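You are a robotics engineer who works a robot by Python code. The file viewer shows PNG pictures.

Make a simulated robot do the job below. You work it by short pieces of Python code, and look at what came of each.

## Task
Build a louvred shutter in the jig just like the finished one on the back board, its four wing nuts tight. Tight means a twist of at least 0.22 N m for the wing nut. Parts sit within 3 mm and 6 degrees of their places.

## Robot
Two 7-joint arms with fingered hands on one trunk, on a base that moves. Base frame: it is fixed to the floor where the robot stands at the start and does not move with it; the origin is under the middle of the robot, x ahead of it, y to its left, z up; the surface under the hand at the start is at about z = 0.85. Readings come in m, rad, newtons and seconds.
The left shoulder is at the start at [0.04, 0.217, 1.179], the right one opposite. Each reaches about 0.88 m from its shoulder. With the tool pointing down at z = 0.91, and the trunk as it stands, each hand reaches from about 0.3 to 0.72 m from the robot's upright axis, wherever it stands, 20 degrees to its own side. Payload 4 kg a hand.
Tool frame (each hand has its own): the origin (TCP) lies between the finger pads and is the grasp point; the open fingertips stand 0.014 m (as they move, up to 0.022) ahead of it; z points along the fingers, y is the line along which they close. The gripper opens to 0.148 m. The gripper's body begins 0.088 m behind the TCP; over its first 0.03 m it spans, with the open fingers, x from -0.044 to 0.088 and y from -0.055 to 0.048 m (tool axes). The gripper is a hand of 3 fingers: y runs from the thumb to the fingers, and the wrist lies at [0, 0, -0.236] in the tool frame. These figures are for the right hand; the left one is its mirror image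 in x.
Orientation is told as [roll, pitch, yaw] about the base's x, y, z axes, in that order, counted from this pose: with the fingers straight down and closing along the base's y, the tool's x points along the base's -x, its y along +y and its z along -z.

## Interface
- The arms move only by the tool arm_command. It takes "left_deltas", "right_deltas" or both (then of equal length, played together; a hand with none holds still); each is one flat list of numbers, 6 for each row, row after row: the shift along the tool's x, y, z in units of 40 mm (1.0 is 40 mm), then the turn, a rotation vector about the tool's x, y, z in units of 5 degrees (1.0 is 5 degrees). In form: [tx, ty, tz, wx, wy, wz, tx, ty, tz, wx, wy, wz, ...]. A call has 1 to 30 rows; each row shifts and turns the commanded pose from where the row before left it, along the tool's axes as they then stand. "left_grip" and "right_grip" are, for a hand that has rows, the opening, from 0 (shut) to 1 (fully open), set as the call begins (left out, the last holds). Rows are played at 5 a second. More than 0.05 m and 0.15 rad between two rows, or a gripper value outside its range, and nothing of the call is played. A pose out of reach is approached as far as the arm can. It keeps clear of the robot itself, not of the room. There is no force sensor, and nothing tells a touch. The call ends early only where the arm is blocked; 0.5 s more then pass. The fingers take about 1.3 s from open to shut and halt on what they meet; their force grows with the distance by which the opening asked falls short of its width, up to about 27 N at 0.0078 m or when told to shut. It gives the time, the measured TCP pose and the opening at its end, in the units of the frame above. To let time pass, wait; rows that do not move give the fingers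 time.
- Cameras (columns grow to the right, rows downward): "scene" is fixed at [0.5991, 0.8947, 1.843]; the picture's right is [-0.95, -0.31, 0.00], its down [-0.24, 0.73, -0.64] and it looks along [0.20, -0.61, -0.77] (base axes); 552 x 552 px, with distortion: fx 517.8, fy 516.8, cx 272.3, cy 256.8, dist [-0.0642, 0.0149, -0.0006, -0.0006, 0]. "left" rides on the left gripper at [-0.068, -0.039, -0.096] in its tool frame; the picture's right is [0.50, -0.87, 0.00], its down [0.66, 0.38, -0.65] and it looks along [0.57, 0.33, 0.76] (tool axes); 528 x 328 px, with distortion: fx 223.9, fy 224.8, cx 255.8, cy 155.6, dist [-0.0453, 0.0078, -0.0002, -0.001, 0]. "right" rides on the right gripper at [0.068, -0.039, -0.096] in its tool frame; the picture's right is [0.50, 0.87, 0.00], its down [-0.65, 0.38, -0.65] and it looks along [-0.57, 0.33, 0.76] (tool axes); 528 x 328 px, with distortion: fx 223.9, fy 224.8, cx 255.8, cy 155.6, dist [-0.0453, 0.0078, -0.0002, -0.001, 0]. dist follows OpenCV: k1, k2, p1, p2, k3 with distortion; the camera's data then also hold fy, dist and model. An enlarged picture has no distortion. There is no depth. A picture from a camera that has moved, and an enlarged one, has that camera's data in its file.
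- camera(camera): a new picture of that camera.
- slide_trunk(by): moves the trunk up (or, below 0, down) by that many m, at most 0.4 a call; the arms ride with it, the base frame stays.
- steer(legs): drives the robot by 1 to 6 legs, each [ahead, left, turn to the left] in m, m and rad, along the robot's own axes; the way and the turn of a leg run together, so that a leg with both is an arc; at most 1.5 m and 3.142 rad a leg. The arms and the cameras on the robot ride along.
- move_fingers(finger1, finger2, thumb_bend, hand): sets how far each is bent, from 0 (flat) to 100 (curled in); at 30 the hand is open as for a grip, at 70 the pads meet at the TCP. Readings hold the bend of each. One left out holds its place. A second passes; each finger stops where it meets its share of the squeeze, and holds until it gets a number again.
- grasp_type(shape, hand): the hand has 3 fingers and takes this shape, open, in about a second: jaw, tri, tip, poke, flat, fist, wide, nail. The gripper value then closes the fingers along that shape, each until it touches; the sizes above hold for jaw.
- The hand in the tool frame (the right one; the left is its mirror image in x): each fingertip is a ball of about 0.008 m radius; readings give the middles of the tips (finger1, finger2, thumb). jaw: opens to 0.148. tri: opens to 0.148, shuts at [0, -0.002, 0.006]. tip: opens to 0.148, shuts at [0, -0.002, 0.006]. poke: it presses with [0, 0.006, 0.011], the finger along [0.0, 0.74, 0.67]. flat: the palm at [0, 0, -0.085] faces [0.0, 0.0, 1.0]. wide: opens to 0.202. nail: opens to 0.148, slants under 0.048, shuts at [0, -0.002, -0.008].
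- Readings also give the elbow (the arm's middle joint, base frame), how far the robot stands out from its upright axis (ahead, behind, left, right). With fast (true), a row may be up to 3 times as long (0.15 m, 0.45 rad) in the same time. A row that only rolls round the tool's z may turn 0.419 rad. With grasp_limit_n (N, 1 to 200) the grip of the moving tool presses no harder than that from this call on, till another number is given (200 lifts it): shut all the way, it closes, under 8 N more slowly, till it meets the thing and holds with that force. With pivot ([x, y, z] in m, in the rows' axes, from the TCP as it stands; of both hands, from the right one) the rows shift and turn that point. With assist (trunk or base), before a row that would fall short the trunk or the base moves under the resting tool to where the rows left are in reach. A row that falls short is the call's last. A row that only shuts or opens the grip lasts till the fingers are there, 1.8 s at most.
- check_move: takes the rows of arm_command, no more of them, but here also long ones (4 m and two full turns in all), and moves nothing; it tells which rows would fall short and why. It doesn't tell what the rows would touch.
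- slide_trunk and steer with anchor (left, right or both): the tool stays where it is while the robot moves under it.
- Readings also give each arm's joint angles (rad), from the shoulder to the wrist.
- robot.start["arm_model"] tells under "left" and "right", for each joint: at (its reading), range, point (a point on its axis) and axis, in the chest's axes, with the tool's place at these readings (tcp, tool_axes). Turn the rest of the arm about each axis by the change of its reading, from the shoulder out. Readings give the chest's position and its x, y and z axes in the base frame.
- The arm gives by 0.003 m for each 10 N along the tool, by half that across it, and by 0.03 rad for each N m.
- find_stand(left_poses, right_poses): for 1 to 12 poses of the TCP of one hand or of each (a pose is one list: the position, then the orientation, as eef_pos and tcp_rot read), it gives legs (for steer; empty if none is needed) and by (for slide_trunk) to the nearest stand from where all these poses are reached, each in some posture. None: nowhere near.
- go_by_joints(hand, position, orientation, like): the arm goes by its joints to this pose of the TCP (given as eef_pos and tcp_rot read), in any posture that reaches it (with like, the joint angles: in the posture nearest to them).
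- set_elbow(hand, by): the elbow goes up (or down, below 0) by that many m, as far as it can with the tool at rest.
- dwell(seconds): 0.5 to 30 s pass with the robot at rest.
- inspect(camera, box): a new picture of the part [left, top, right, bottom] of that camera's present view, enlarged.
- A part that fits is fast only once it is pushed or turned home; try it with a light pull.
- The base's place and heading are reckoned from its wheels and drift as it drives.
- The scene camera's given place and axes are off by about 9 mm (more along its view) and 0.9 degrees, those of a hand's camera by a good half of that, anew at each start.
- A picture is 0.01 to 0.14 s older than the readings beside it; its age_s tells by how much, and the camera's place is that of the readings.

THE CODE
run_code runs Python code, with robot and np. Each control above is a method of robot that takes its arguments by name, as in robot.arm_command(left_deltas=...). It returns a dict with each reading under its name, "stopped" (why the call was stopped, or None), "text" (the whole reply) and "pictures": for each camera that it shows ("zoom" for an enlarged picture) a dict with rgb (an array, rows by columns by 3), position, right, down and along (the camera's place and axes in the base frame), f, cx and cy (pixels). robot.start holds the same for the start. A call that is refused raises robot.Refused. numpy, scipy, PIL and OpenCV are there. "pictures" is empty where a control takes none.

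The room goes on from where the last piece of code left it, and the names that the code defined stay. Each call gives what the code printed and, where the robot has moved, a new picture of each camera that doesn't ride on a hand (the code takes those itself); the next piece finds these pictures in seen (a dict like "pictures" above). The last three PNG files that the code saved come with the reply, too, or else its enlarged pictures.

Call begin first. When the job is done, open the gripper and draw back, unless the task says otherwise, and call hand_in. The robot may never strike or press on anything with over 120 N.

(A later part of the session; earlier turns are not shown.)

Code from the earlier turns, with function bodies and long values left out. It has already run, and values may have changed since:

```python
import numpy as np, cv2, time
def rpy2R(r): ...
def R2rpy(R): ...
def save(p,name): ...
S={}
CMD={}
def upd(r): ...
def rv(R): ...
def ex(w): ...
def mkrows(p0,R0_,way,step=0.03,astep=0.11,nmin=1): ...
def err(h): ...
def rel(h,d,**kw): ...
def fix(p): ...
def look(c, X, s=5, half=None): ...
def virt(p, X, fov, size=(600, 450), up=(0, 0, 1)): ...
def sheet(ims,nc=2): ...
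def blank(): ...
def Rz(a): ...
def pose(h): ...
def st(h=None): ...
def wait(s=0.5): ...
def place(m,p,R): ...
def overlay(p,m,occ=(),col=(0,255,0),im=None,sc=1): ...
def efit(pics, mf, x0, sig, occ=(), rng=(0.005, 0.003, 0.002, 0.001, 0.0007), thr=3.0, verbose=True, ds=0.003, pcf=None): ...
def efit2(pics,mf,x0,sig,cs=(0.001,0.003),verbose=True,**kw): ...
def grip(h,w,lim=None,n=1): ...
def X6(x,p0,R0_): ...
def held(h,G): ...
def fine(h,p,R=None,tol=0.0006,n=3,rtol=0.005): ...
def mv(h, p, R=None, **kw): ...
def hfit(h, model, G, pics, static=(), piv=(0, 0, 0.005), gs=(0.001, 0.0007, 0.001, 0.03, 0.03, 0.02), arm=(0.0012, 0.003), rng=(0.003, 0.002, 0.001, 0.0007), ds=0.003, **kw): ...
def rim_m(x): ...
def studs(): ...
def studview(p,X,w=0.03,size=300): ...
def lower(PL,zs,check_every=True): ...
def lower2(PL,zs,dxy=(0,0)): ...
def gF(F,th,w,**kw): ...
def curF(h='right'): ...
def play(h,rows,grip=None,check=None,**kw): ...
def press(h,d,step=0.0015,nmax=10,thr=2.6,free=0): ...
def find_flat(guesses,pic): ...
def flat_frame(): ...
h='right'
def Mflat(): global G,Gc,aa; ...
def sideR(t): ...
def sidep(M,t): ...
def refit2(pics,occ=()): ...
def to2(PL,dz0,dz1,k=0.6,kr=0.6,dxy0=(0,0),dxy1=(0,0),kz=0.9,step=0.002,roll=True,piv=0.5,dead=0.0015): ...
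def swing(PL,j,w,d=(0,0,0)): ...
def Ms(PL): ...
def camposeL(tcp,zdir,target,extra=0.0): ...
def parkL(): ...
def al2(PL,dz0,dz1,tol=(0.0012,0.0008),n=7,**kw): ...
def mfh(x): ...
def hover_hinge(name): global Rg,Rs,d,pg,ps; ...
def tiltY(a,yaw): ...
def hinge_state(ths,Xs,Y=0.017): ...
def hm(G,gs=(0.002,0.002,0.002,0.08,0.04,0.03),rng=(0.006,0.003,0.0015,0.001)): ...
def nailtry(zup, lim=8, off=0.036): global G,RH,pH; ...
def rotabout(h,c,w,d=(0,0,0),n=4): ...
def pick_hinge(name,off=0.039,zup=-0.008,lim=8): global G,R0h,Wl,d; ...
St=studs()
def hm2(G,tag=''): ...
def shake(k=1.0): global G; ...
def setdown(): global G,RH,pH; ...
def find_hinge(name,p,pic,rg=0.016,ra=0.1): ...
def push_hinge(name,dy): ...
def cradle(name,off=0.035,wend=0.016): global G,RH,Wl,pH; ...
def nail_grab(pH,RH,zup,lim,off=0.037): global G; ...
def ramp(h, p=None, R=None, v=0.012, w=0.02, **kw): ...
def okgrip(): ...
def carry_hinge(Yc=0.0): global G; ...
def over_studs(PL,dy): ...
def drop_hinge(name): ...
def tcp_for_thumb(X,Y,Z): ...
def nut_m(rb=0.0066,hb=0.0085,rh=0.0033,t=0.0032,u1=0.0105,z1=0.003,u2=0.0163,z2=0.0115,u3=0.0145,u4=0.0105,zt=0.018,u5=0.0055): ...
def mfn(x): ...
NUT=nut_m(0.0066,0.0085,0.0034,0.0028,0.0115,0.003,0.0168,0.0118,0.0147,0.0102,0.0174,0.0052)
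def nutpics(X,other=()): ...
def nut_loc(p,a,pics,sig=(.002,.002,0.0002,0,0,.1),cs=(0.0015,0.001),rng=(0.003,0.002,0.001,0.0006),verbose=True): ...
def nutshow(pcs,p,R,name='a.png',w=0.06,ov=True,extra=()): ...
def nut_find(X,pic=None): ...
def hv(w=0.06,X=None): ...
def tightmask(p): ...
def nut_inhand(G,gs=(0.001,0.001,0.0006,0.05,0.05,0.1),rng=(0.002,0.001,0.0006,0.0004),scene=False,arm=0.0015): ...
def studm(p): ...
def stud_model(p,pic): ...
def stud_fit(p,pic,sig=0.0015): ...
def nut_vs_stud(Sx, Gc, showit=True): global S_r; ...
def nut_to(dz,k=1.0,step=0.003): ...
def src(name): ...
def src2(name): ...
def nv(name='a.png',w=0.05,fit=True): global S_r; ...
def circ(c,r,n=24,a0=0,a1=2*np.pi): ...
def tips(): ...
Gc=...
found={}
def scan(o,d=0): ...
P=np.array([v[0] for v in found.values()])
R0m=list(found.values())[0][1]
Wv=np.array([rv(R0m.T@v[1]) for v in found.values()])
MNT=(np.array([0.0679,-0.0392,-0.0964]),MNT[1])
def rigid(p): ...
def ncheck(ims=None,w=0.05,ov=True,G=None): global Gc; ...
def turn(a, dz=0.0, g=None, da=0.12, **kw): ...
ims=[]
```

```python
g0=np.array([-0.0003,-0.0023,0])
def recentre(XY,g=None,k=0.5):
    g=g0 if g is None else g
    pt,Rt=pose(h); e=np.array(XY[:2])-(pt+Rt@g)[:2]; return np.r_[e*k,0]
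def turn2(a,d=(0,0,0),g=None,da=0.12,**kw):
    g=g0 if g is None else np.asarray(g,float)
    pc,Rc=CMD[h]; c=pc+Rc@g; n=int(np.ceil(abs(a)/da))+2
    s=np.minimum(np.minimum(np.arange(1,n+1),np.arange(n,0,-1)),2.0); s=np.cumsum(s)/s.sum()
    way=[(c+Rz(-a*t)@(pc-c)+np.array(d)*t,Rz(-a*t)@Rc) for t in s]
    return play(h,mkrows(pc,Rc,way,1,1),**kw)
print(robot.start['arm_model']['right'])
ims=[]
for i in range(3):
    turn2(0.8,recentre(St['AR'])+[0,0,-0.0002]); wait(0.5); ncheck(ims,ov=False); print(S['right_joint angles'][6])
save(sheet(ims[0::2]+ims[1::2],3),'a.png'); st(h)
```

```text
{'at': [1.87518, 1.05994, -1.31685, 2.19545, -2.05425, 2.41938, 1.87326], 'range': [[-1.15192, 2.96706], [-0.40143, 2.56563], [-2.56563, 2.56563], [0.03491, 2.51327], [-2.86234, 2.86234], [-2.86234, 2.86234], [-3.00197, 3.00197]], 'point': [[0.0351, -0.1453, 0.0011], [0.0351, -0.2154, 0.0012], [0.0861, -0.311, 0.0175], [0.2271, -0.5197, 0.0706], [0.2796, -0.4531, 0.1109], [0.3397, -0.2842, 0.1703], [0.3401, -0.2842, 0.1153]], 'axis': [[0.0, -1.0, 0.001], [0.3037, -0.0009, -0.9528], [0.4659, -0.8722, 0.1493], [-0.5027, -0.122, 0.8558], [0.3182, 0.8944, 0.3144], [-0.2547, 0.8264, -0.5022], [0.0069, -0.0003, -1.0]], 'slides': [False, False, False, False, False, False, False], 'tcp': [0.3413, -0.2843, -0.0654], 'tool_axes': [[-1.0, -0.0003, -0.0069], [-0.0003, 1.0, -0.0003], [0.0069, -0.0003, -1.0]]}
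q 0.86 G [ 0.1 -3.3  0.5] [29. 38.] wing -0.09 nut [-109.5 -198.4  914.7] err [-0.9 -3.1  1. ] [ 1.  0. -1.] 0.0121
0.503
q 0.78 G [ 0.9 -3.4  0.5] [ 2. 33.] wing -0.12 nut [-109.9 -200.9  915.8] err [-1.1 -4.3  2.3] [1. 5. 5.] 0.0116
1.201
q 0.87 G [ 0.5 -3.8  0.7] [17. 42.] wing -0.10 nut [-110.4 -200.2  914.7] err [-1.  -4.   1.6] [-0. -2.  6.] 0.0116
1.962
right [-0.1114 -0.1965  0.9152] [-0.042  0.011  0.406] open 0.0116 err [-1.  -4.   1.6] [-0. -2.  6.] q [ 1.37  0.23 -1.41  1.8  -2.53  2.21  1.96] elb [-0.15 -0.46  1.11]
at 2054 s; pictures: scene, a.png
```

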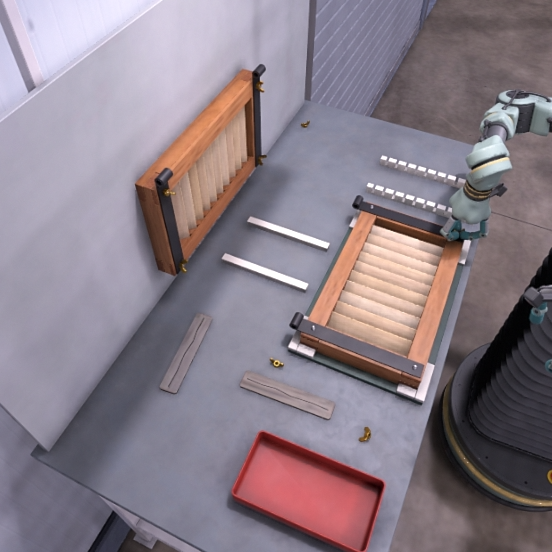

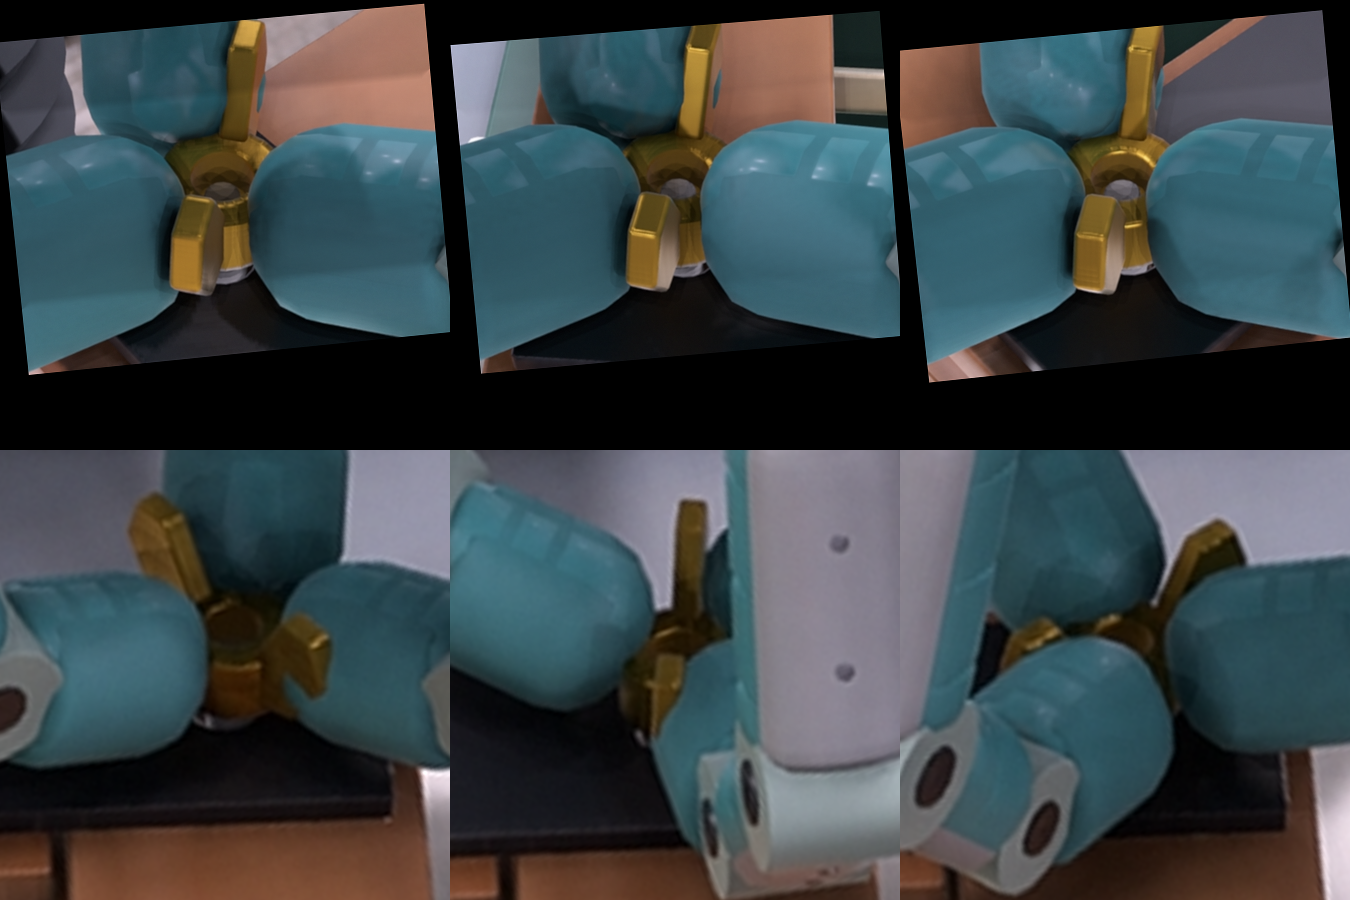

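```python
ims=[]
turn2(0.8,recentre(St['AR'])+[0,0,-0.0002]); wait(0.5); ncheck(ims,ov=False); print(S['right_joint angles'][6])
for i in range(2):
    rel(h,[0,0,0.003]); wait(0.5); ncheck(ims,ov=False); print(pose(h)[0],S['right_fingertips'])
save(sheet(ims[0::2]+ims[1::2],3),'a.png'); st(h)
```

```text
q 0.87 G [-0.1 -3.5  0.6] [23. 34.] wing -0.08 nut [-111.3 -196.9  914.7] err [-1.4 -1.7  1.8] [5. 2. 4.] 0.012
2.686
q 0.91 G [ 0.9 -4.1  0.8] [22. 53.] wing -0.08 nut [-112.  -198.   916.2] err [-1.  -2.5  0.5] [5. 3. 5.] 0.0112
[-0.1095 -0.1945  0.9169] [[0.0099, 0.005, -0.0101], [-0.0095, 0.0072, -0.0085], [0.0, -0.0151, -0.0077]]
q 0.89 G [ 1.  -5.   1.3] [40. 49.] wing -0.04 nut [-113.8 -198.4  917. ] err [-2.3 -2.1 -1.4] [3. 5. 6.] 0.0102
[-0.1109 -0.1941  0.918 ] [[0.0091, 0.0043, -0.0094], [-0.0095, 0.0072, -0.0085], [0.0003, -0.0144, -0.0075]]
right [-0.1109 -0.1941  0.918 ] [-0.04   0.019 -0.394] open 0.0102 err [-2.3 -2.1 -1.4] [3. 5. 6.] q [ 1.34  0.23 -1.35  1.77 -2.56  2.27  2.69] elb [-0.15 -0.46  1.11]
at 2059 s; pictures: scene, a.png
```

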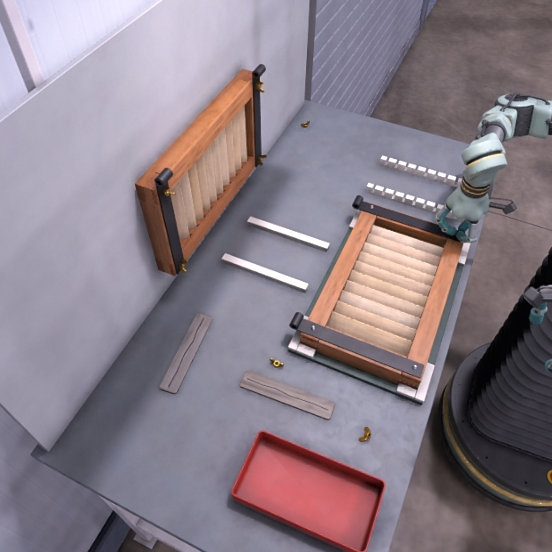

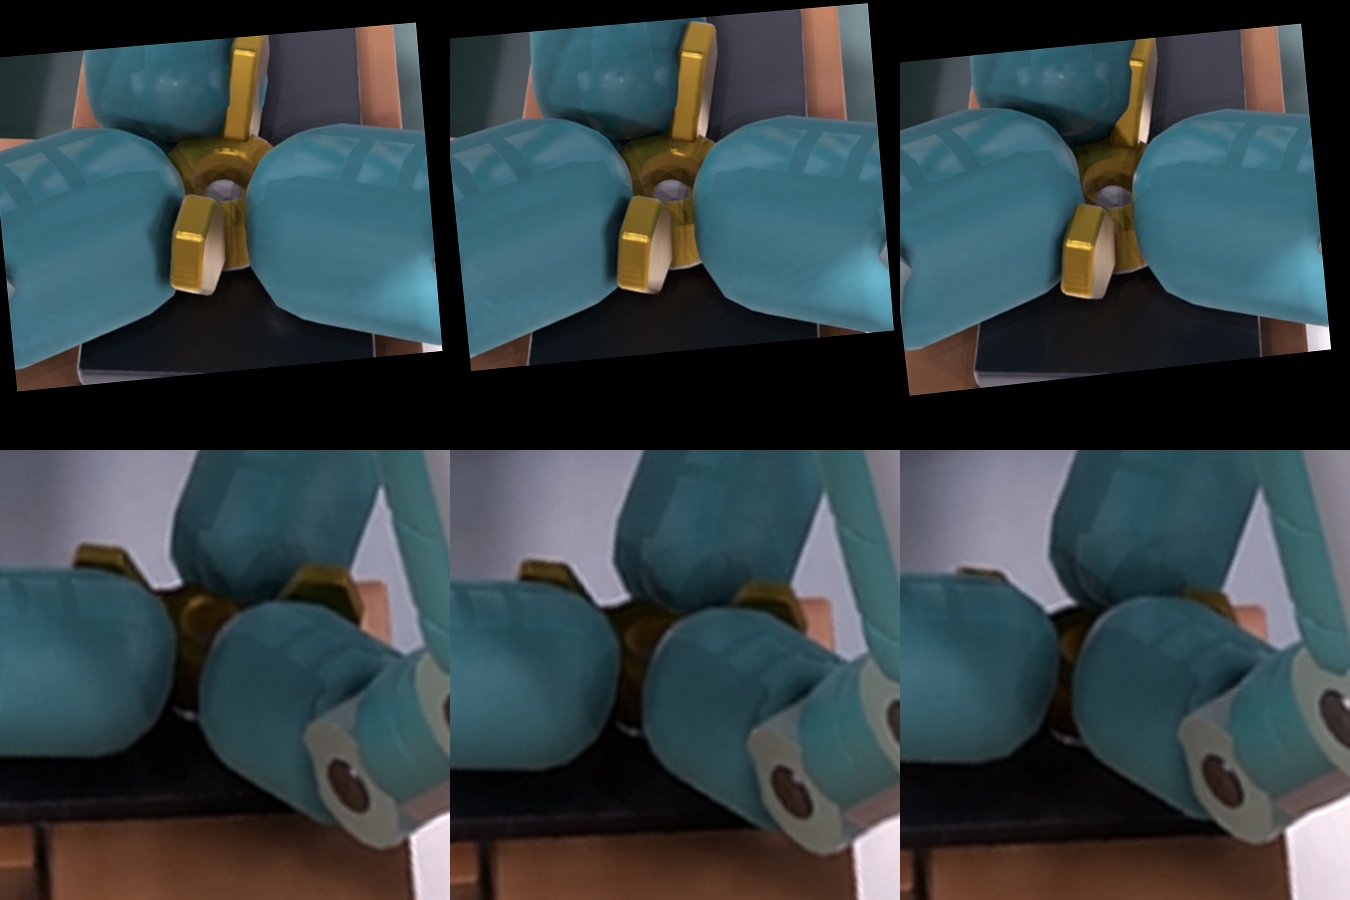

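```python
pn,Rn=held(h,Gc); an=np.arctan2(Rn[1,0],Rn[0,0])
grip(h,0.036,lim=10); rel(h,[0,0,0.022],step=0.01); wait(0.5)
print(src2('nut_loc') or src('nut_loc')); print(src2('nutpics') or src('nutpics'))
X=np.r_[St['AR'][:2],0.915]
pcs=nutpics(X)
vs=[virt(q,X+[0,0,0.004],0.06,(600,600)) for q in pcs]
save(sheet([v['rgb'] for v in vs],2),'a.png'); print(an,St['AR'])
```

```text
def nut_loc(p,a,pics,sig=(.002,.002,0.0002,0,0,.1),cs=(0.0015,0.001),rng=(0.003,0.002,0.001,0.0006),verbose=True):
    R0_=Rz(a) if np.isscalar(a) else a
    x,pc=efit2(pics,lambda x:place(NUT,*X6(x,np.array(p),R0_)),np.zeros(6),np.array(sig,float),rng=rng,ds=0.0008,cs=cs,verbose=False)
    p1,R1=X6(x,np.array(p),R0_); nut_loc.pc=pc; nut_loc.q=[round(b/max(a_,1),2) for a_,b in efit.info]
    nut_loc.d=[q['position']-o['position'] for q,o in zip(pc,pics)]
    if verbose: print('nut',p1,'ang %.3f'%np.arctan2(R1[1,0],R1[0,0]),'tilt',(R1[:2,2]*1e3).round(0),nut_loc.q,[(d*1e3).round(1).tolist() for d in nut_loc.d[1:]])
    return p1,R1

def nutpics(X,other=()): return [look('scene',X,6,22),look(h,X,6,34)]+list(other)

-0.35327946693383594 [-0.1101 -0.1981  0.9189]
at 2062 s; pictures: scene, a.png
```

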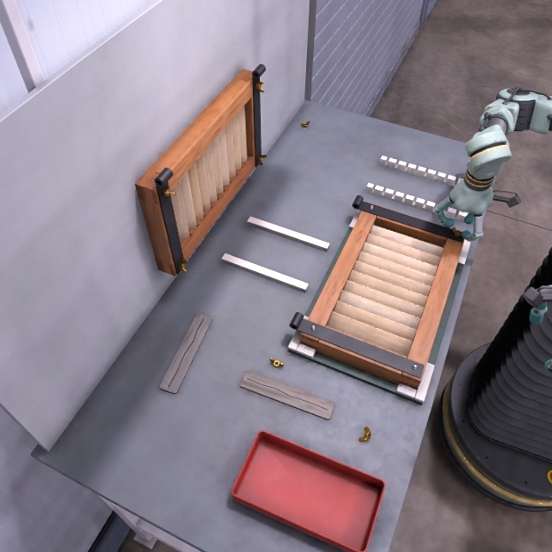

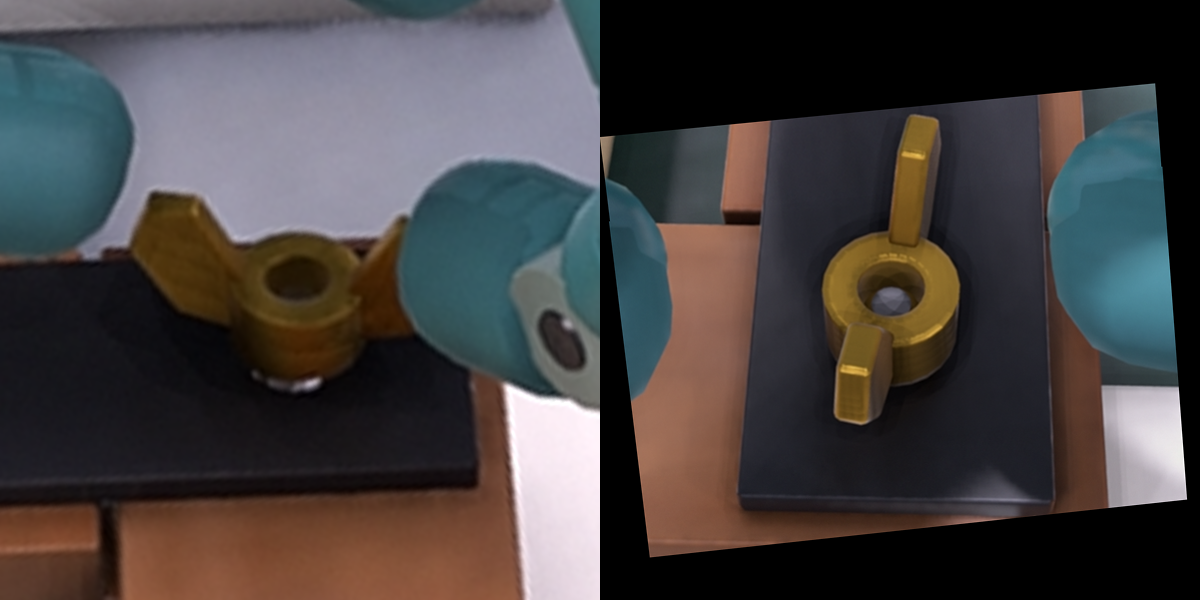

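```python
p,R=nut_loc(X,an,pcs,sig=(1e-5,1e-5,0.002,0,0,0.1))
nutshow(nut_loc.pc,p,R,ov=False)
NS={'AR':(p,np.arctan2(R[1,0],R[0,0]))}
```

```text
nut [-0.1101 -0.1981  0.9137] ang -0.193 tilt [0. 0.] [0.69, 0.97] [[0.7, -0.8, -0.2]]
at 2062 s; pictures: a.png
```

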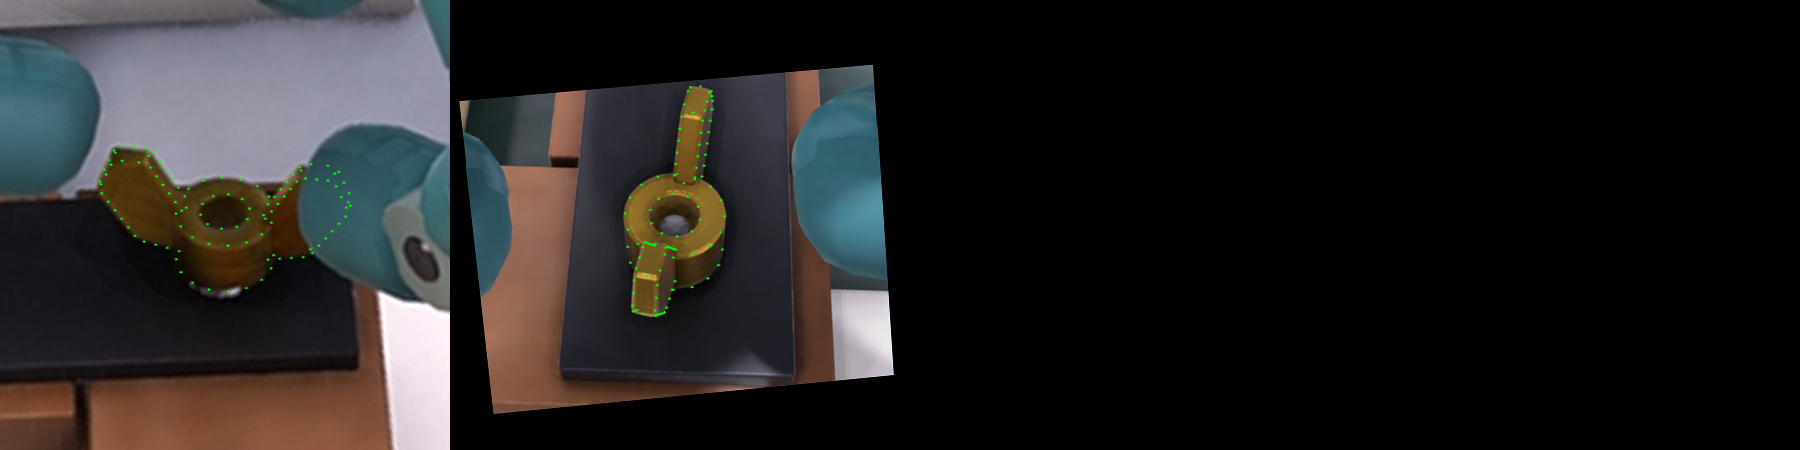

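```python
rel(h,[0,0,0.03])
upd(robot.grasp_type(shape='jaw',hand=h)); grip(h,0.026,lim=10)
a=NS['AR'][1]; yaw=a+np.pi
pc,Rc=CMD[h]
def yawto(yaw,p=None,via=None):
    # vertical tool; roll from the present yaw through to 'yaw' (unwrapped; YAW holds the present one)
    global YAW
    pc,Rc=CMD[h]; p=pc if p is None else np.asarray(p,float); n=max(1,int(np.ceil(abs(yaw-YAW)/0.5)))
    way=[(pc+(p-pc)*i/n,rpy2R([0,0,YAW+(yaw-YAW)*i/n])) for i in range(1,n+1)]
    play(h,mkrows(pc,Rc,way,0.03,0.14)); YAW=yaw
YAW=R2rpy(Rc)[2]; print(YAW)
g0=np.array([0,-0.0023,0])
def over(XY,yaw,z): return np.r_[XY[:2],z]-rpy2R([0,0,yaw])@g0
yawto(yaw,over(St['AR'],yaw,0.955)); fine(h,over(St['AR'],yaw,0.955),[0,0,yaw]); st(h)
X=np.r_[St['AR'][:2],0.9137]; pcs=nutpics(X+[0,0,0.012])
p,R=nut_loc(X,a,pcs,sig=(1e-5,1e-5,0.001,0,0,0.1))
save(sheet([virt(q,X+[0,0,0.015],0.08,(600,600))['rgb'] for q in pcs],2),'a.png')
```

```text
-0.4002630180968313
right [-0.1102 -0.2016  0.9555] [0.    0.004 2.946] open 0.0263 err [-1.6 -4.4  0.2] [ 3. -3.  1.] q [ 1.72  0.27 -1.73  1.83 -1.99  1.7  -0.32] elb [-0.15 -0.48  1.23]
nut [-0.1101 -0.1981  0.914 ] ang -0.197 tilt [0. 0.] [0.61, 0.98] [[-0.3, -0.2, -1.0]]
at 2074 s; pictures: scene, a.png
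```

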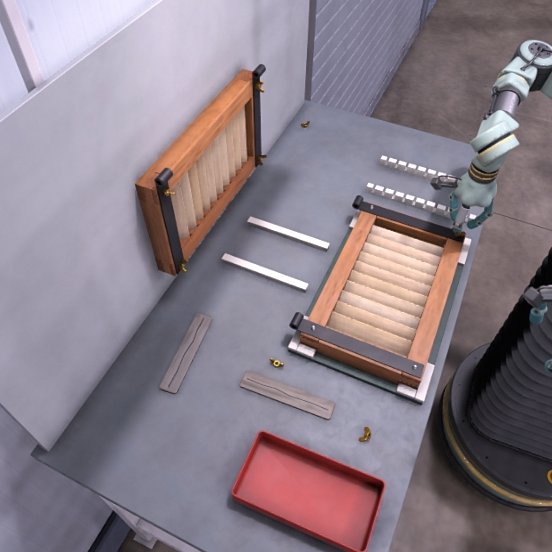

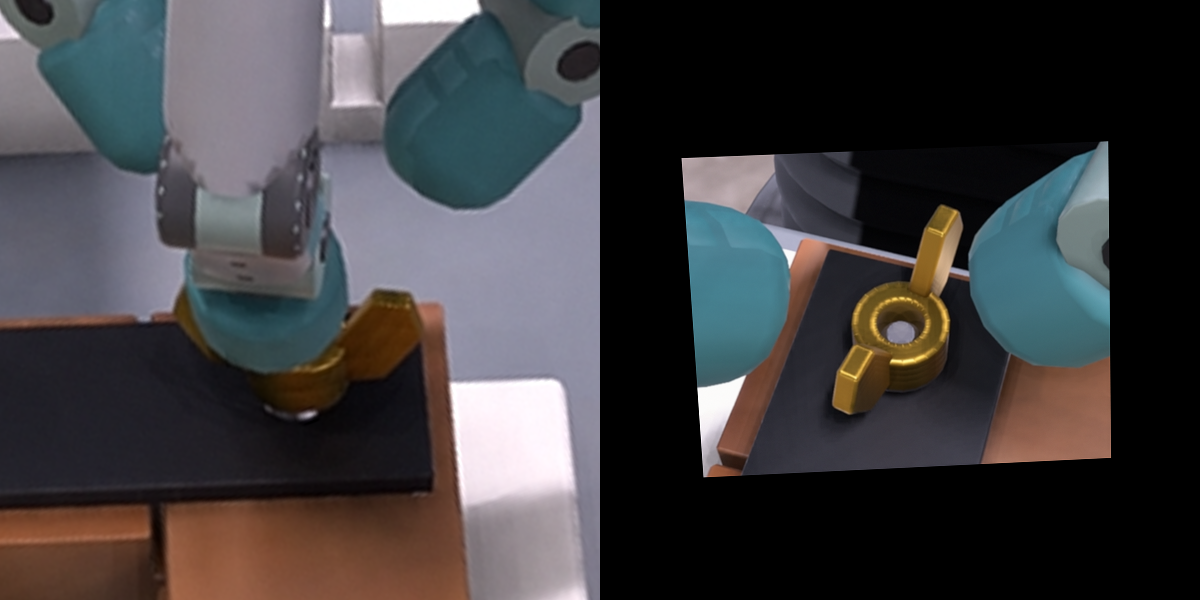

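```python
def twist(a,XY,dz=0.0,k=0.5,seg=0.8,**kw):
    global YAW
    n=int(np.ceil(abs(a)/seg-1e-9))
    for i in range(n):
        turn2(a/n,recentre(XY,k=k)+[0,0,dz/n],**kw); YAW-=a/n
def wingfit(XY,z,a,ims=None,sz=0.001):
    X=np.r_[XY[:2],z]; zp=tightmask(look(h,X+[0,0,0.006],6,34)); best=None
    for da in (0,0.25,-0.25,0.5):
        x,pc=efit2([zp],lambda x:place(NUT,*X6(x,X,Rz(a+da))),np.zeros(6),np.array((0.0015,0.0015,sz,0,0,0.15),float),rng=(0.003,0.002,0.001,0.0006),ds=0.0008,cs=(1e-5,1e-5),verbose=False)
        q=efit.info[0][1]/max(1,efit.info[0][0]); p,R=X6(x,X,Rz(a+da))
        if best is None or q>best[0]: best=(q,p,R)
        if q>0.88: break
    q,p,R=best; an=a+(np.arctan2(R[1,0],R[0,0])-a+np.pi/2)%np.pi-np.pi/2
    if ims is not None: ims.append(overlay(virt(zp,p+[0,0,0.006],0.06,(450,400)),place(NUT,p,R)))
    e=err(h); print('  q %.2f'%q,'nut',(p*1e3).round(1),'ang %.3f'%an,'yaw %.3f'%YAW,'lag %.3f'%((an-YAW+np.pi/2)%np.pi-np.pi/2),'err',e[0].round(1),e[1].round(0),'open',S['right_opening'],'q7',S['right_joint angles'][6])
    return p,an
ims=[]
mv(h,over(St['AR'],YAW,0.928),step=0.008); mv(h,pose(h)[0]+recentre(St['AR'],k=0.6))
wingfit(St['AR'],0.9137,YAW,ims)
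grip(h,0.0,lim=5); wait(0.5); print(S['right_fingertips'])
wingfit(St['AR'],0.9137,YAW,ims)
twist(np.pi/2,St['AR']); wingfit(St['AR'],0.9135,YAW,ims)
twist(np.pi/2,St['AR']); wingfit(St['AR'],0.913,YAW,ims)
save(sheet(ims,4),'a.png')
```

```text
q 0.96 nut [-110.3 -196.9  914.4] ang 2.948 yaw 2.949 lag -0.001 err [-1.1 -1.7  0.6] [ 1. -3.  1.] open 0.0263 q7 -0.291
[[0.0104, 0.0057, 0.0059], [-0.0099, 0.0063, 0.005], [-0.0005, -0.0146, 0.0061]]
  q 0.94 nut [-110.3 -198.   914. ] ang 2.950 yaw 2.949 lag 0.001 err [-0.9 -2.5 -0. ] [ 1. -2.  1.] open 0.0097 q7 -0.291
  q 0.87 nut [-110.  -198.7  913.7] ang 1.620 yaw 1.378 lag 0.242 err [-0.8 -2.7 -0.1] [ 1. -0.  9.] open 0.0097 q7 1.161
  q 0.94 nut [-109.7 -198.8  913.8] ang 0.060 yaw -0.193 lag 0.253 err [-0.1 -2.2 -0.1] [-0. -2.  7.] open 0.0106 q7 2.538
at 2087 s; pictures: scene, a.png
```

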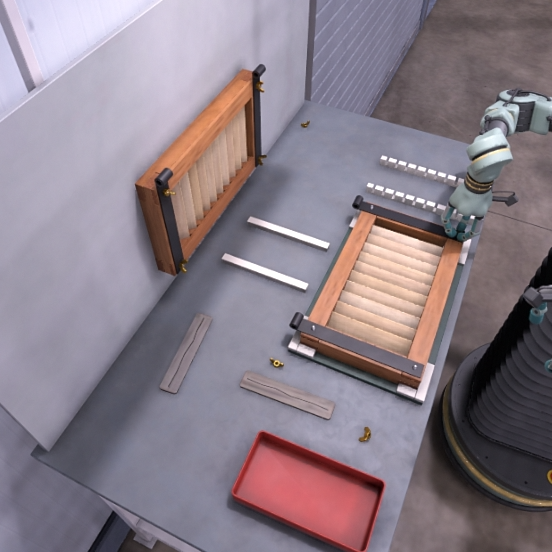

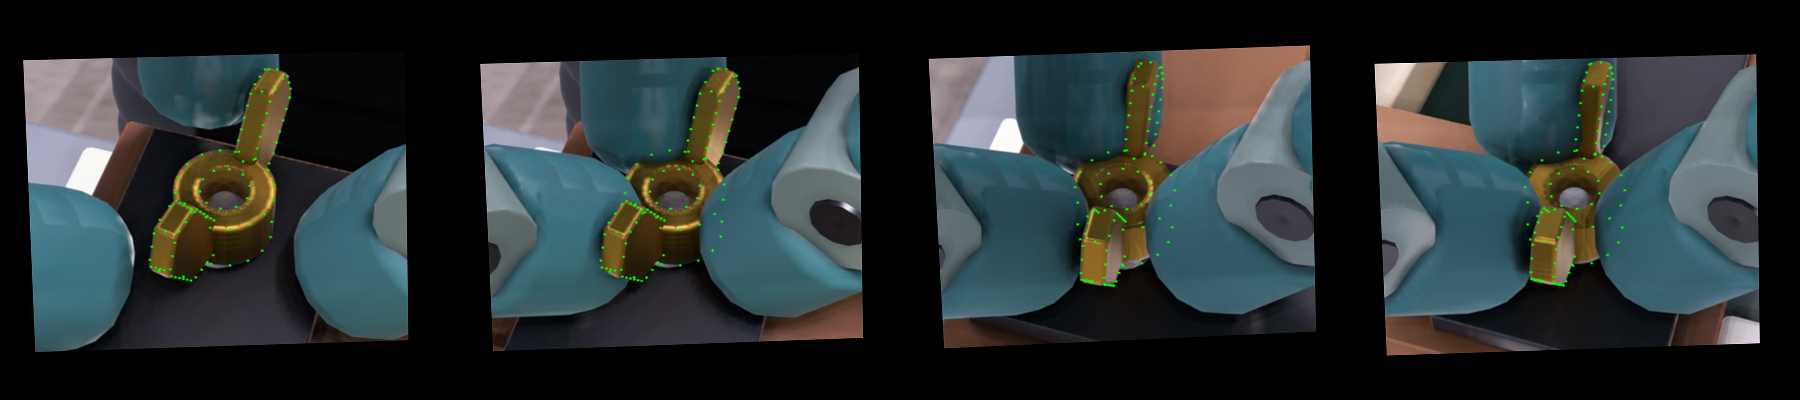

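```python
def regrip(key,an,zg=0.928,op=0.026,up=0.020,ymax=4.3,ims=None,z=None,lim=5):
    # let go, wind back, come down round the nut again; an = wing angle (unwrapped near YAW)
    XY=St[key]; grip(h,op,lim=10); rel(h,[0,0,up],step=0.01)
    yaw=an+np.pi*np.floor((ymax-an)/np.pi)
    yawto(yaw,CMD[h][0]+over(XY,yaw,0)-over(XY,YAW,0)); mv(h,pose(h)[0]+recentre(XY,k=0.7))
    X=np.r_[XY[:2],NS[key][0][2] if z is None else z]; pcs=nutpics(X+[0,0,0.008])
    p,R=nut_loc(X,yaw,pcs,sig=(1e-5,1e-5,0.001,0,0,0.1)); NS[key]=(p,np.arctan2(R[1,0],R[0,0]))
    if ims is not None: ims.append(virt(pcs[1],p+[0,0,0.006],0.05,(450,400))['rgb'])
    d=recentre(XY,k=0.5); mv(h,pose(h)[0]*[1,1,0]+d+[0,0,zg],step=0.008); mv(h,pose(h)[0]+recentre(XY,k=0.5))
    grip(h,0.0,lim=lim); wait(0.5)
ims=[]; an=0.06
for i in range(2):
    regrip('AR',an,ims=ims)
    z=NS['AR'][0][2]
    twist(YAW+0.35,St['AR']); p,an=wingfit(St['AR'],z-0.0005,YAW+0.25,ims)
save(sheet(ims,4),'a.png')
```

```text
nut [-0.1101 -0.1981  0.9129] ang -3.078 tilt [0. 0.] [0.4, 0.97] [[-0.4, -0.3, -0.7]]
  q 0.79 nut [-110.8 -198.1  912.4] ang -0.145 yaw -0.350 lag 0.205 err [-1.5 -2.9 -0. ] [ 1. -1.  9.] open 0.0103 q7 2.649
nut [-0.1101 -0.1981  0.9129] ang 2.926 tilt [0. 0.] [0.61, 0.98] [[-0.8, -0.1, -1.2]]
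  q 0.95 nut [-109.9 -198.5  912.8] ang -0.063 yaw -0.350 lag 0.287 err [-1.4 -3.3  0.5] [-1. -3. 10.] open 0.0104 q7 2.625
at 2134 s; pictures: scene, a.png
```

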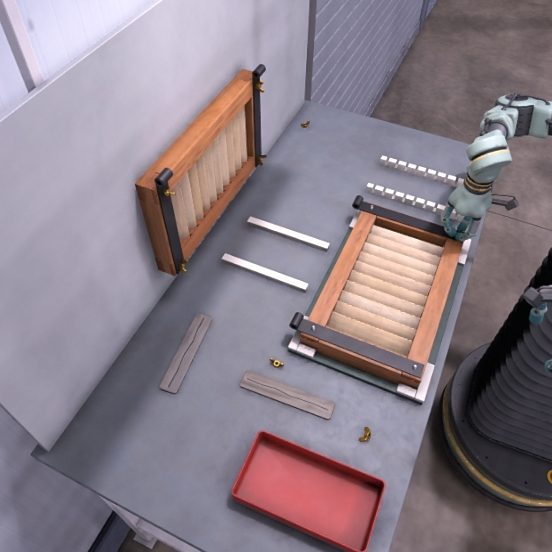

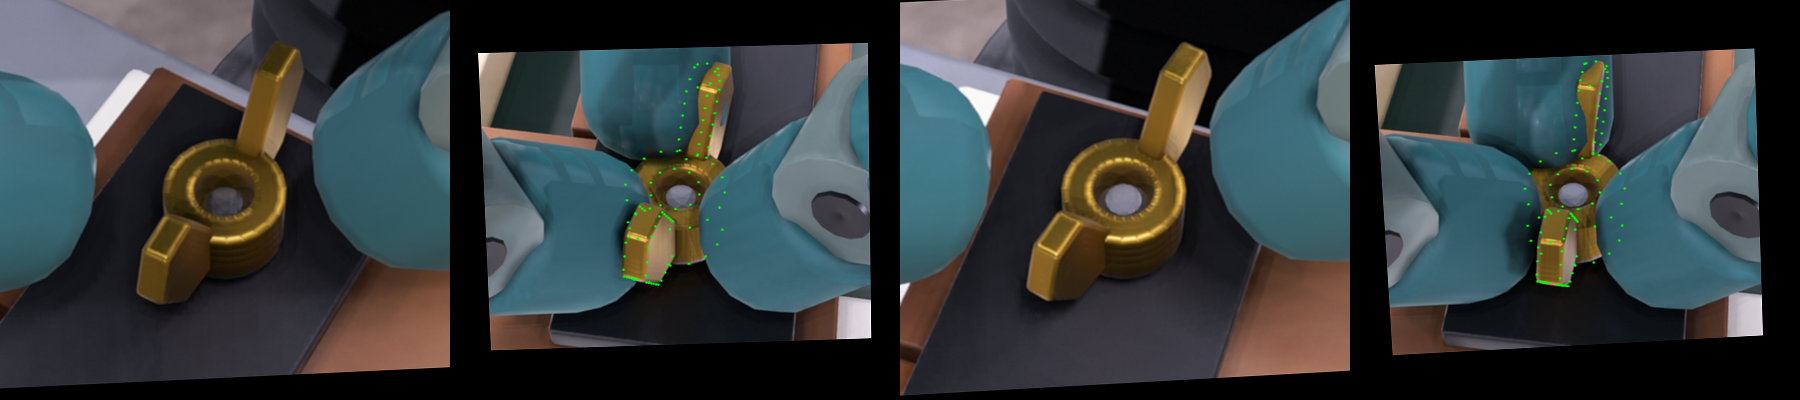

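```python
def stroke(key,an,ims,yend=-0.35,nseg=2,lagmax=0.45,**kw):
    regrip(key,an,**kw); z=NS[key][0][2]; a=(YAW-yend)/nseg
    for j in range(nseg):
        twist(a,St[key]); p,an=wingfit(St[key],z-0.0003,YAW+0.2,ims if j==nseg-1 else None)
        if an-YAW>lagmax: 
            wingfit(St[key],z,an,ims); return an,True
    return an,False
ims=[]
for i in range(3):
    an,tight=stroke('AR',an,ims)
    if tight: break
save(sheet(ims,4),'a.png')
```

```text
nut [-0.1101 -0.1981  0.9131] ang 3.095 tilt [0. 0.] [0.47, 0.98] [[-1.6, 1.3, -0.4]]
  q 0.85 nut [-109.8 -198.   913.1] ang 1.697 yaw 1.364 lag 0.333 err [-2.1 -3.1 -0. ] [0. 0. 3.] open 0.0099 q7 1.164
  q 0.80 nut [-112.1 -196.6  912.4] ang 0.112 yaw -0.350 lag 0.462 err [-0.9 -1.2  2.7] [ 3. -4.  6.] open 0.01 q7 2.663
  q 0.82 nut [-110.4 -196.3  913.1] ang 0.118 yaw -0.350 lag 0.468 err [-0.9 -1.2  2.7] [ 3. -4.  6.] open 0.01 q7 2.663
at 2158 s; pictures: scene, a.png
```

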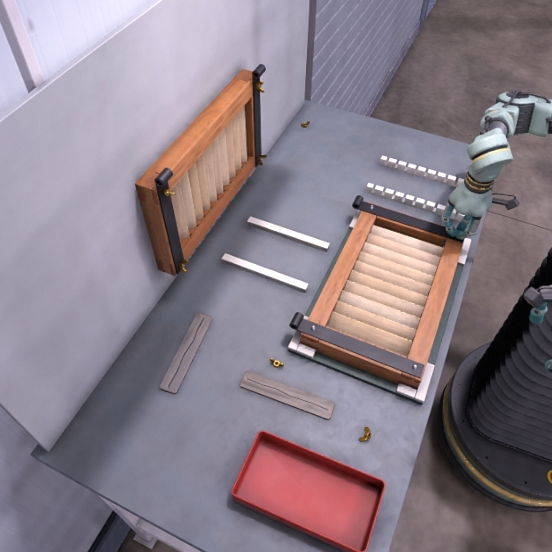

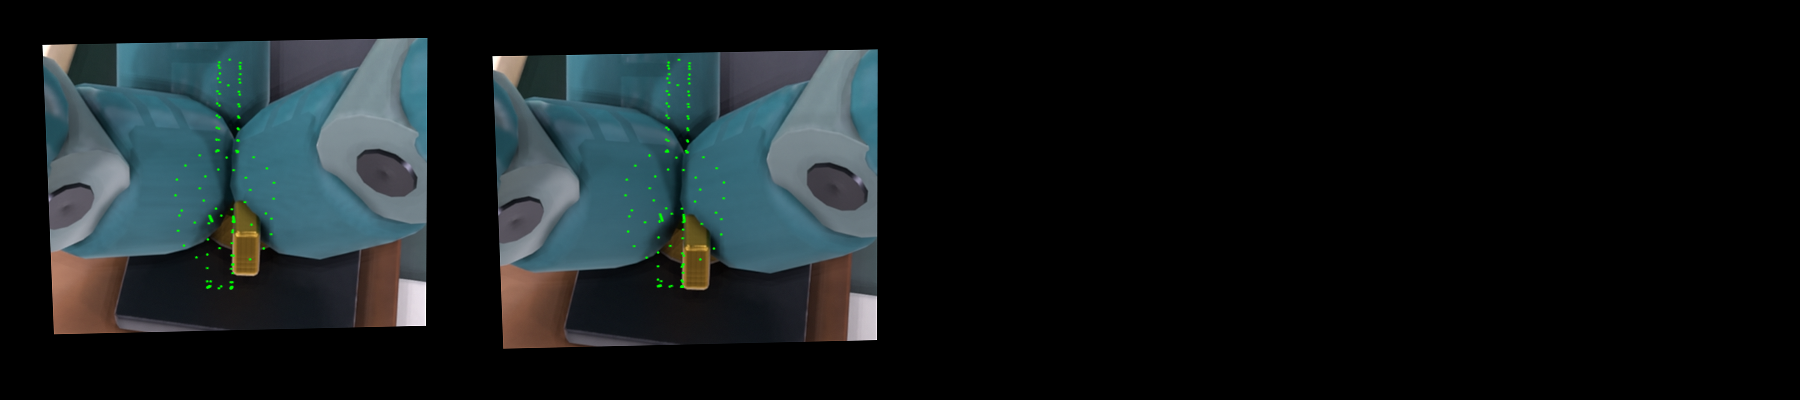

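```python
print(S['right_fingertips'],S['right_bend'])
grip(h,0.04,lim=10); rel(h,[0,0,0.04],step=0.015); wait(0.5)
X=np.r_[St['AR'][:2],0.912]; pcs=nutpics(X+[0,0,0.004])
p,R=nut_loc(X,0.25,pcs,sig=(1e-5,1e-5,0.002,0,0,0.2))
nutshow(nut_loc.pc,p,R,w=0.05)
```

```text
[[0.0057, 0.0029, 0.0048], [-0.0048, 0.0056, 0.0051], [-0.0001, -0.0112, 0.0037]] [71.0, 71.0, 66.0]
nut [-0.1101 -0.1981  0.9127] ang 0.178 tilt [0. 0.] [0.52, 0.61] [[-0.3, -0.2, -0.1]]
at 2161 s; pictures: scene, a.png
```

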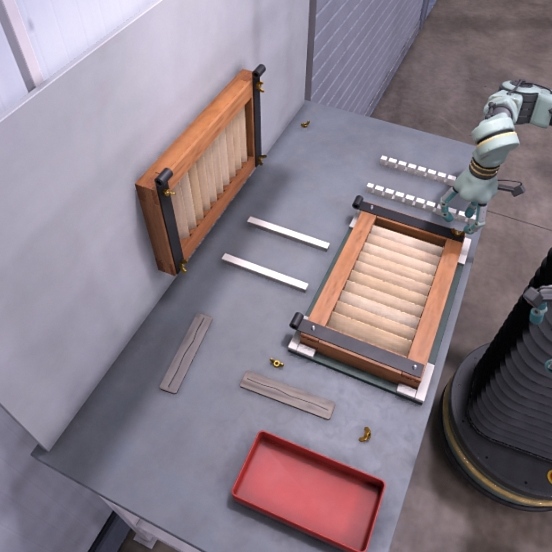

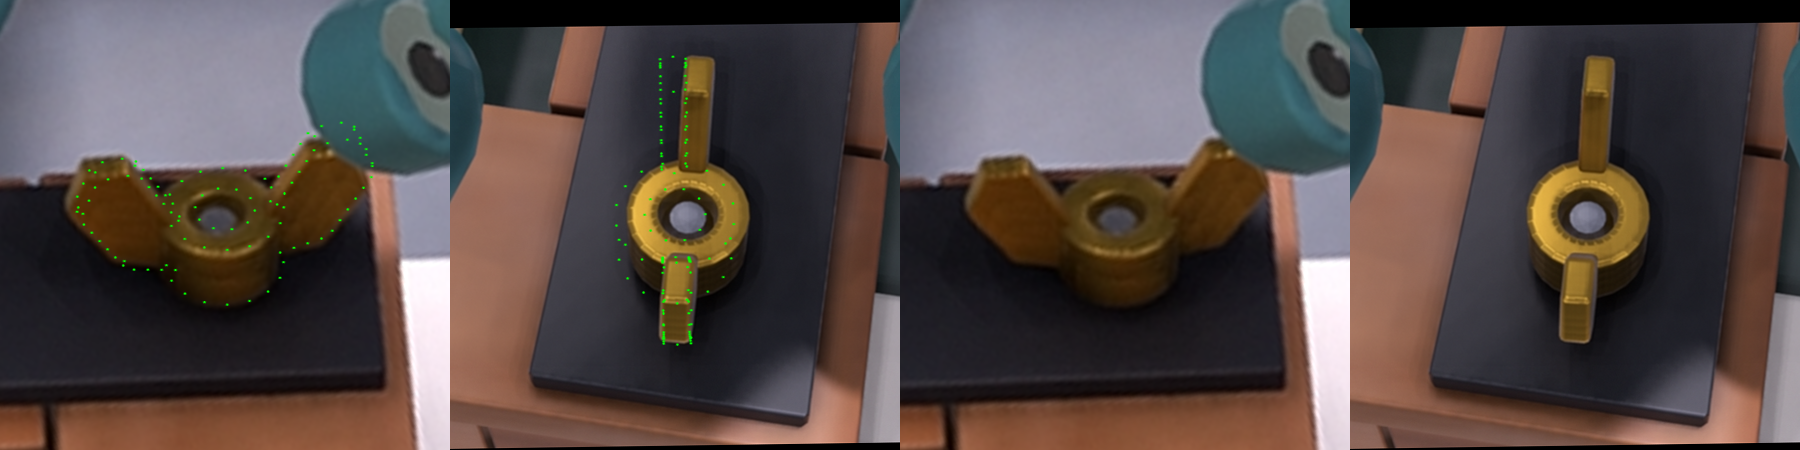

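```python
p,R=nut_loc(X,0.0,pcs,sig=(1e-5,1e-5,0.002,0,0,0.2)); an=np.arctan2(R[1,0],R[0,0]); NS['AR']=(p,an)
def regrip(key,an,zg=0.9262,op=0.026,zup=0.950,ymax=4.3,ims=None,lim=8,cl=0.011):
    XY=St[key]; grip(h,op,lim=10); mv(h,pose(h)[0]*[1,1,0]+[0,0,zup],step=0.01)
    yaw=an+np.pi*np.floor((ymax-an)/np.pi)
    yawto(yaw,CMD[h][0]+over(XY,yaw,0)-over(XY,YAW,0)); mv(h,pose(h)[0]+recentre(XY,k=0.7))
    X=np.r_[XY[:2],NS[key][0][2]]; pcs=nutpics(X+[0,0,0.008]); best=None
    for da in (0,-0.2,0.2,-0.4,0.4):
        p,R=nut_loc(X,yaw+da,pcs,sig=(1e-5,1e-5,0.001,0,0,0.15),verbose=False)
        if best is None or nut_loc.q[1]>best[0]: best=(nut_loc.q[1],p,R)
        if best[0]>0.9: break
    q,p,R=best; a=yaw+(np.arctan2(R[1,0],R[0,0])-yaw+np.pi/2)%np.pi-np.pi/2
    print('free nut',q,p,'ang %.3f'%a); NS[key]=(p,a)
    if ims is not None: ims.append(virt(pcs[1],p+[0,0,0.006],0.05,(450,400))['rgb'])
    if abs(a-yaw)>0.08: yawto(a)
    d=recentre(XY,k=0.5); mv(h,pose(h)[0]*[1,1,0]+d+[0,0,zg+0.001],step=0.008); mv(h,pose(h)[0]*[1,1,0]+recentre(XY,k=0.5)+[0,0,(zg+pose(h)[0][2])/2])
    grip(h,cl,lim=lim); wait(0.5)
ims=[]
for i in range(2):
    regrip('AR',an,ims=ims); z=NS['AR'][0][2]; a=(YAW+0.35)/2
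    for j in range(2):
        twist(a,St['AR']); p,an=wingfit(St['AR'],z-0.0003,YAW+0.2,ims)
        if an-YAW>0.45: break
    if an-YAW>0.45: break
save(sheet(ims,3),'a.png')
```

```text
nut [-0.1101 -0.1981  0.9129] ang 0.077 tilt [0. 0.] [0.5, 0.96] [[-0.4, 1.3, -0.5]]
free nut 0.95 [-0.1101 -0.1981  0.9118] ang 3.215
  q 0.73 nut [-111.2 -198.6  911.7] ang 1.632 yaw 1.434 lag 0.197 err [ 0.2 -2.1 -0.3] [0. 1. 7.] open 0.0144 q7 1.119
  q 0.94 nut [-110.9 -198.3  911.1] ang -0.351 yaw -0.350 lag -0.001 err [-0.2 -3.7 -1.1] [-1.  1.  5.] open 0.015 q7 2.653
free nut 0.98 [-0.1101 -0.1981  0.9115] ang 2.788
  q 0.88 nut [-110.3 -198.3  911.4] ang 1.438 yaw 1.220 lag 0.218 err [-0.5 -3.2  0.4] [-2. -0. 12.] open 0.0132 q7 1.293
  q 0.87 nut [-109.9 -198.8  911.3] ang -0.152 yaw -0.350 lag 0.198 err [-2.3 -3.3  0.9] [-3.  0. 13.] open 0.0136 q7 2.628
at 2208 s; pictures: scene, a.png
```

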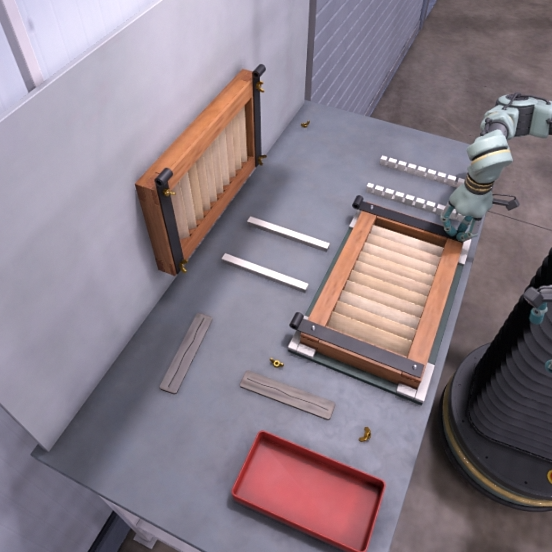

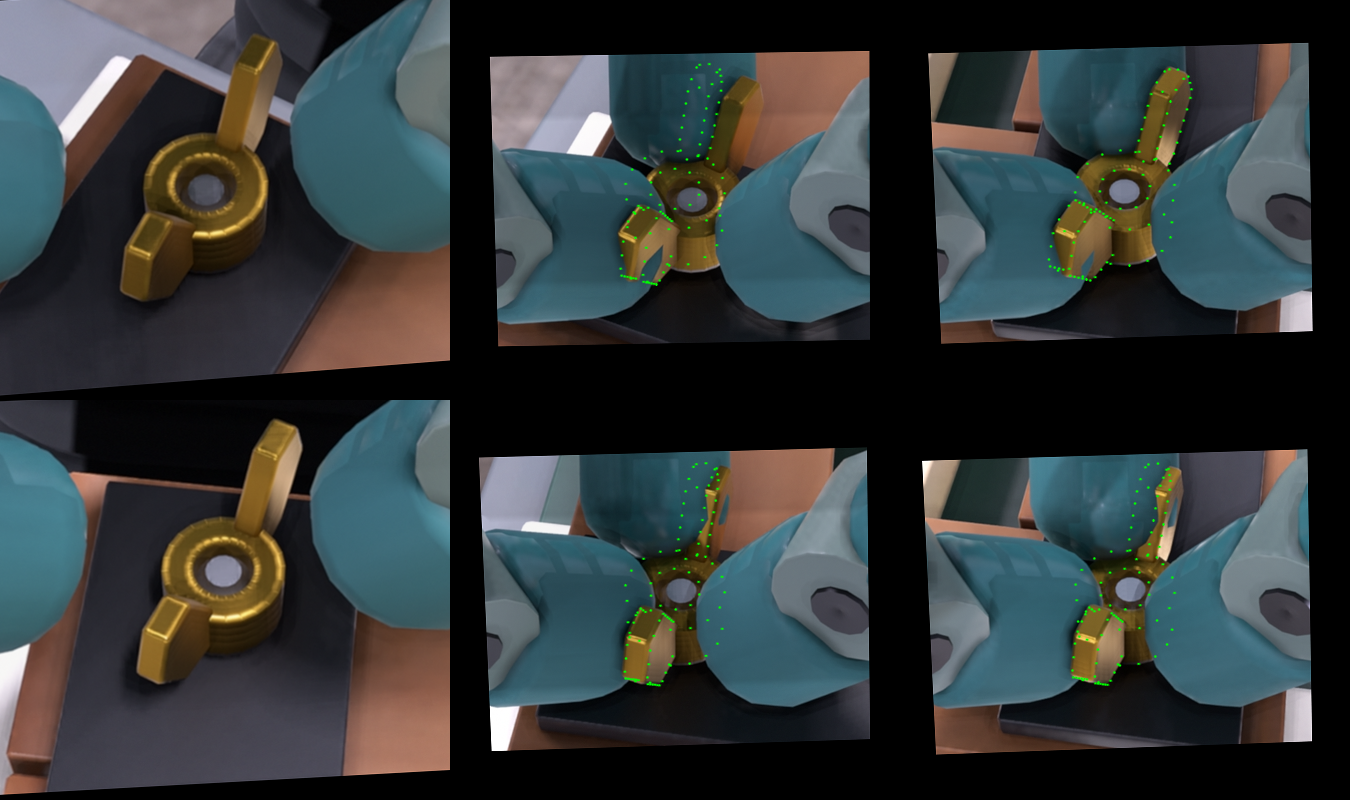

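```python
def strokes(key,an,n,nseg=2,lagmax=0.45,yend=-0.35,**kw):
    ims=[]; tight=False
    for i in range(n):
        regrip(key,an,ims=ims,**kw); z=NS[key][0][2]; a=(YAW-yend)/nseg
        for j in range(nseg):
            twist(a,St[key]); p,an=wingfit(St[key],z-0.0003,YAW+0.1,ims)
            if an-YAW>lagmax or wingfit.q<0.7: tight=True; break
        if tight: break
    save(sheet(ims[-9:],3),'a.png'); return an,tight
def wingfit(XY,z,a,ims=None,sz=0.001):
    X=np.r_[XY[:2],z]; zp=tightmask(look(h,X+[0,0,0.006],6,34)); best=None
    for da in (0,0.15,-0.15,0.3,0.5,0.75):
        x,pc=efit2([zp],lambda x:place(NUT,*X6(x,X,Rz(a+da))),np.zeros(6),np.array((0.0015,0.0015,sz,0,0,0.15),float),rng=(0.003,0.002,0.001,0.0006),ds=0.0008,cs=(1e-5,1e-5),verbose=False)
        q=efit.info[0][1]/max(1,efit.info[0][0]); p,R=X6(x,X,Rz(a+da))
        if best is None or q>best[0]: best=(q,p,R)
        if q>0.92: break
    q,p,R=best; an=a+(np.arctan2(R[1,0],R[0,0])-a+np.pi/2)%np.pi-np.pi/2; wingfit.q=q
    if ims is not None: ims.append(overlay(virt(zp,p+[0,0,0.006],0.06,(450,400)),place(NUT,p,R)))
    e=err(h); print('  q %.2f'%q,'nut',(p*1e3).round(1),'ang %.3f'%an,'yaw %.3f'%YAW,'lag %.3f'%(an-YAW),'err',e[0].round(1),e[1].round(0),'open',S['right_opening'],'q7',S['right_joint angles'][6])
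    return p,an
an,tight=strokes('AR',-0.2,2,nseg=3)
```

```text
free nut 0.97 [-0.1101 -0.1981  0.9109] ang 2.918
  q 0.81 nut [-110.1 -198.3  910.5] ang 2.295 yaw 1.844 lag 0.450 err [-2.5 -4.1  2.2] [ 4. -4. 11.] open 0.0114 q7 0.731
at 2225 s; pictures: scene, a.png
```

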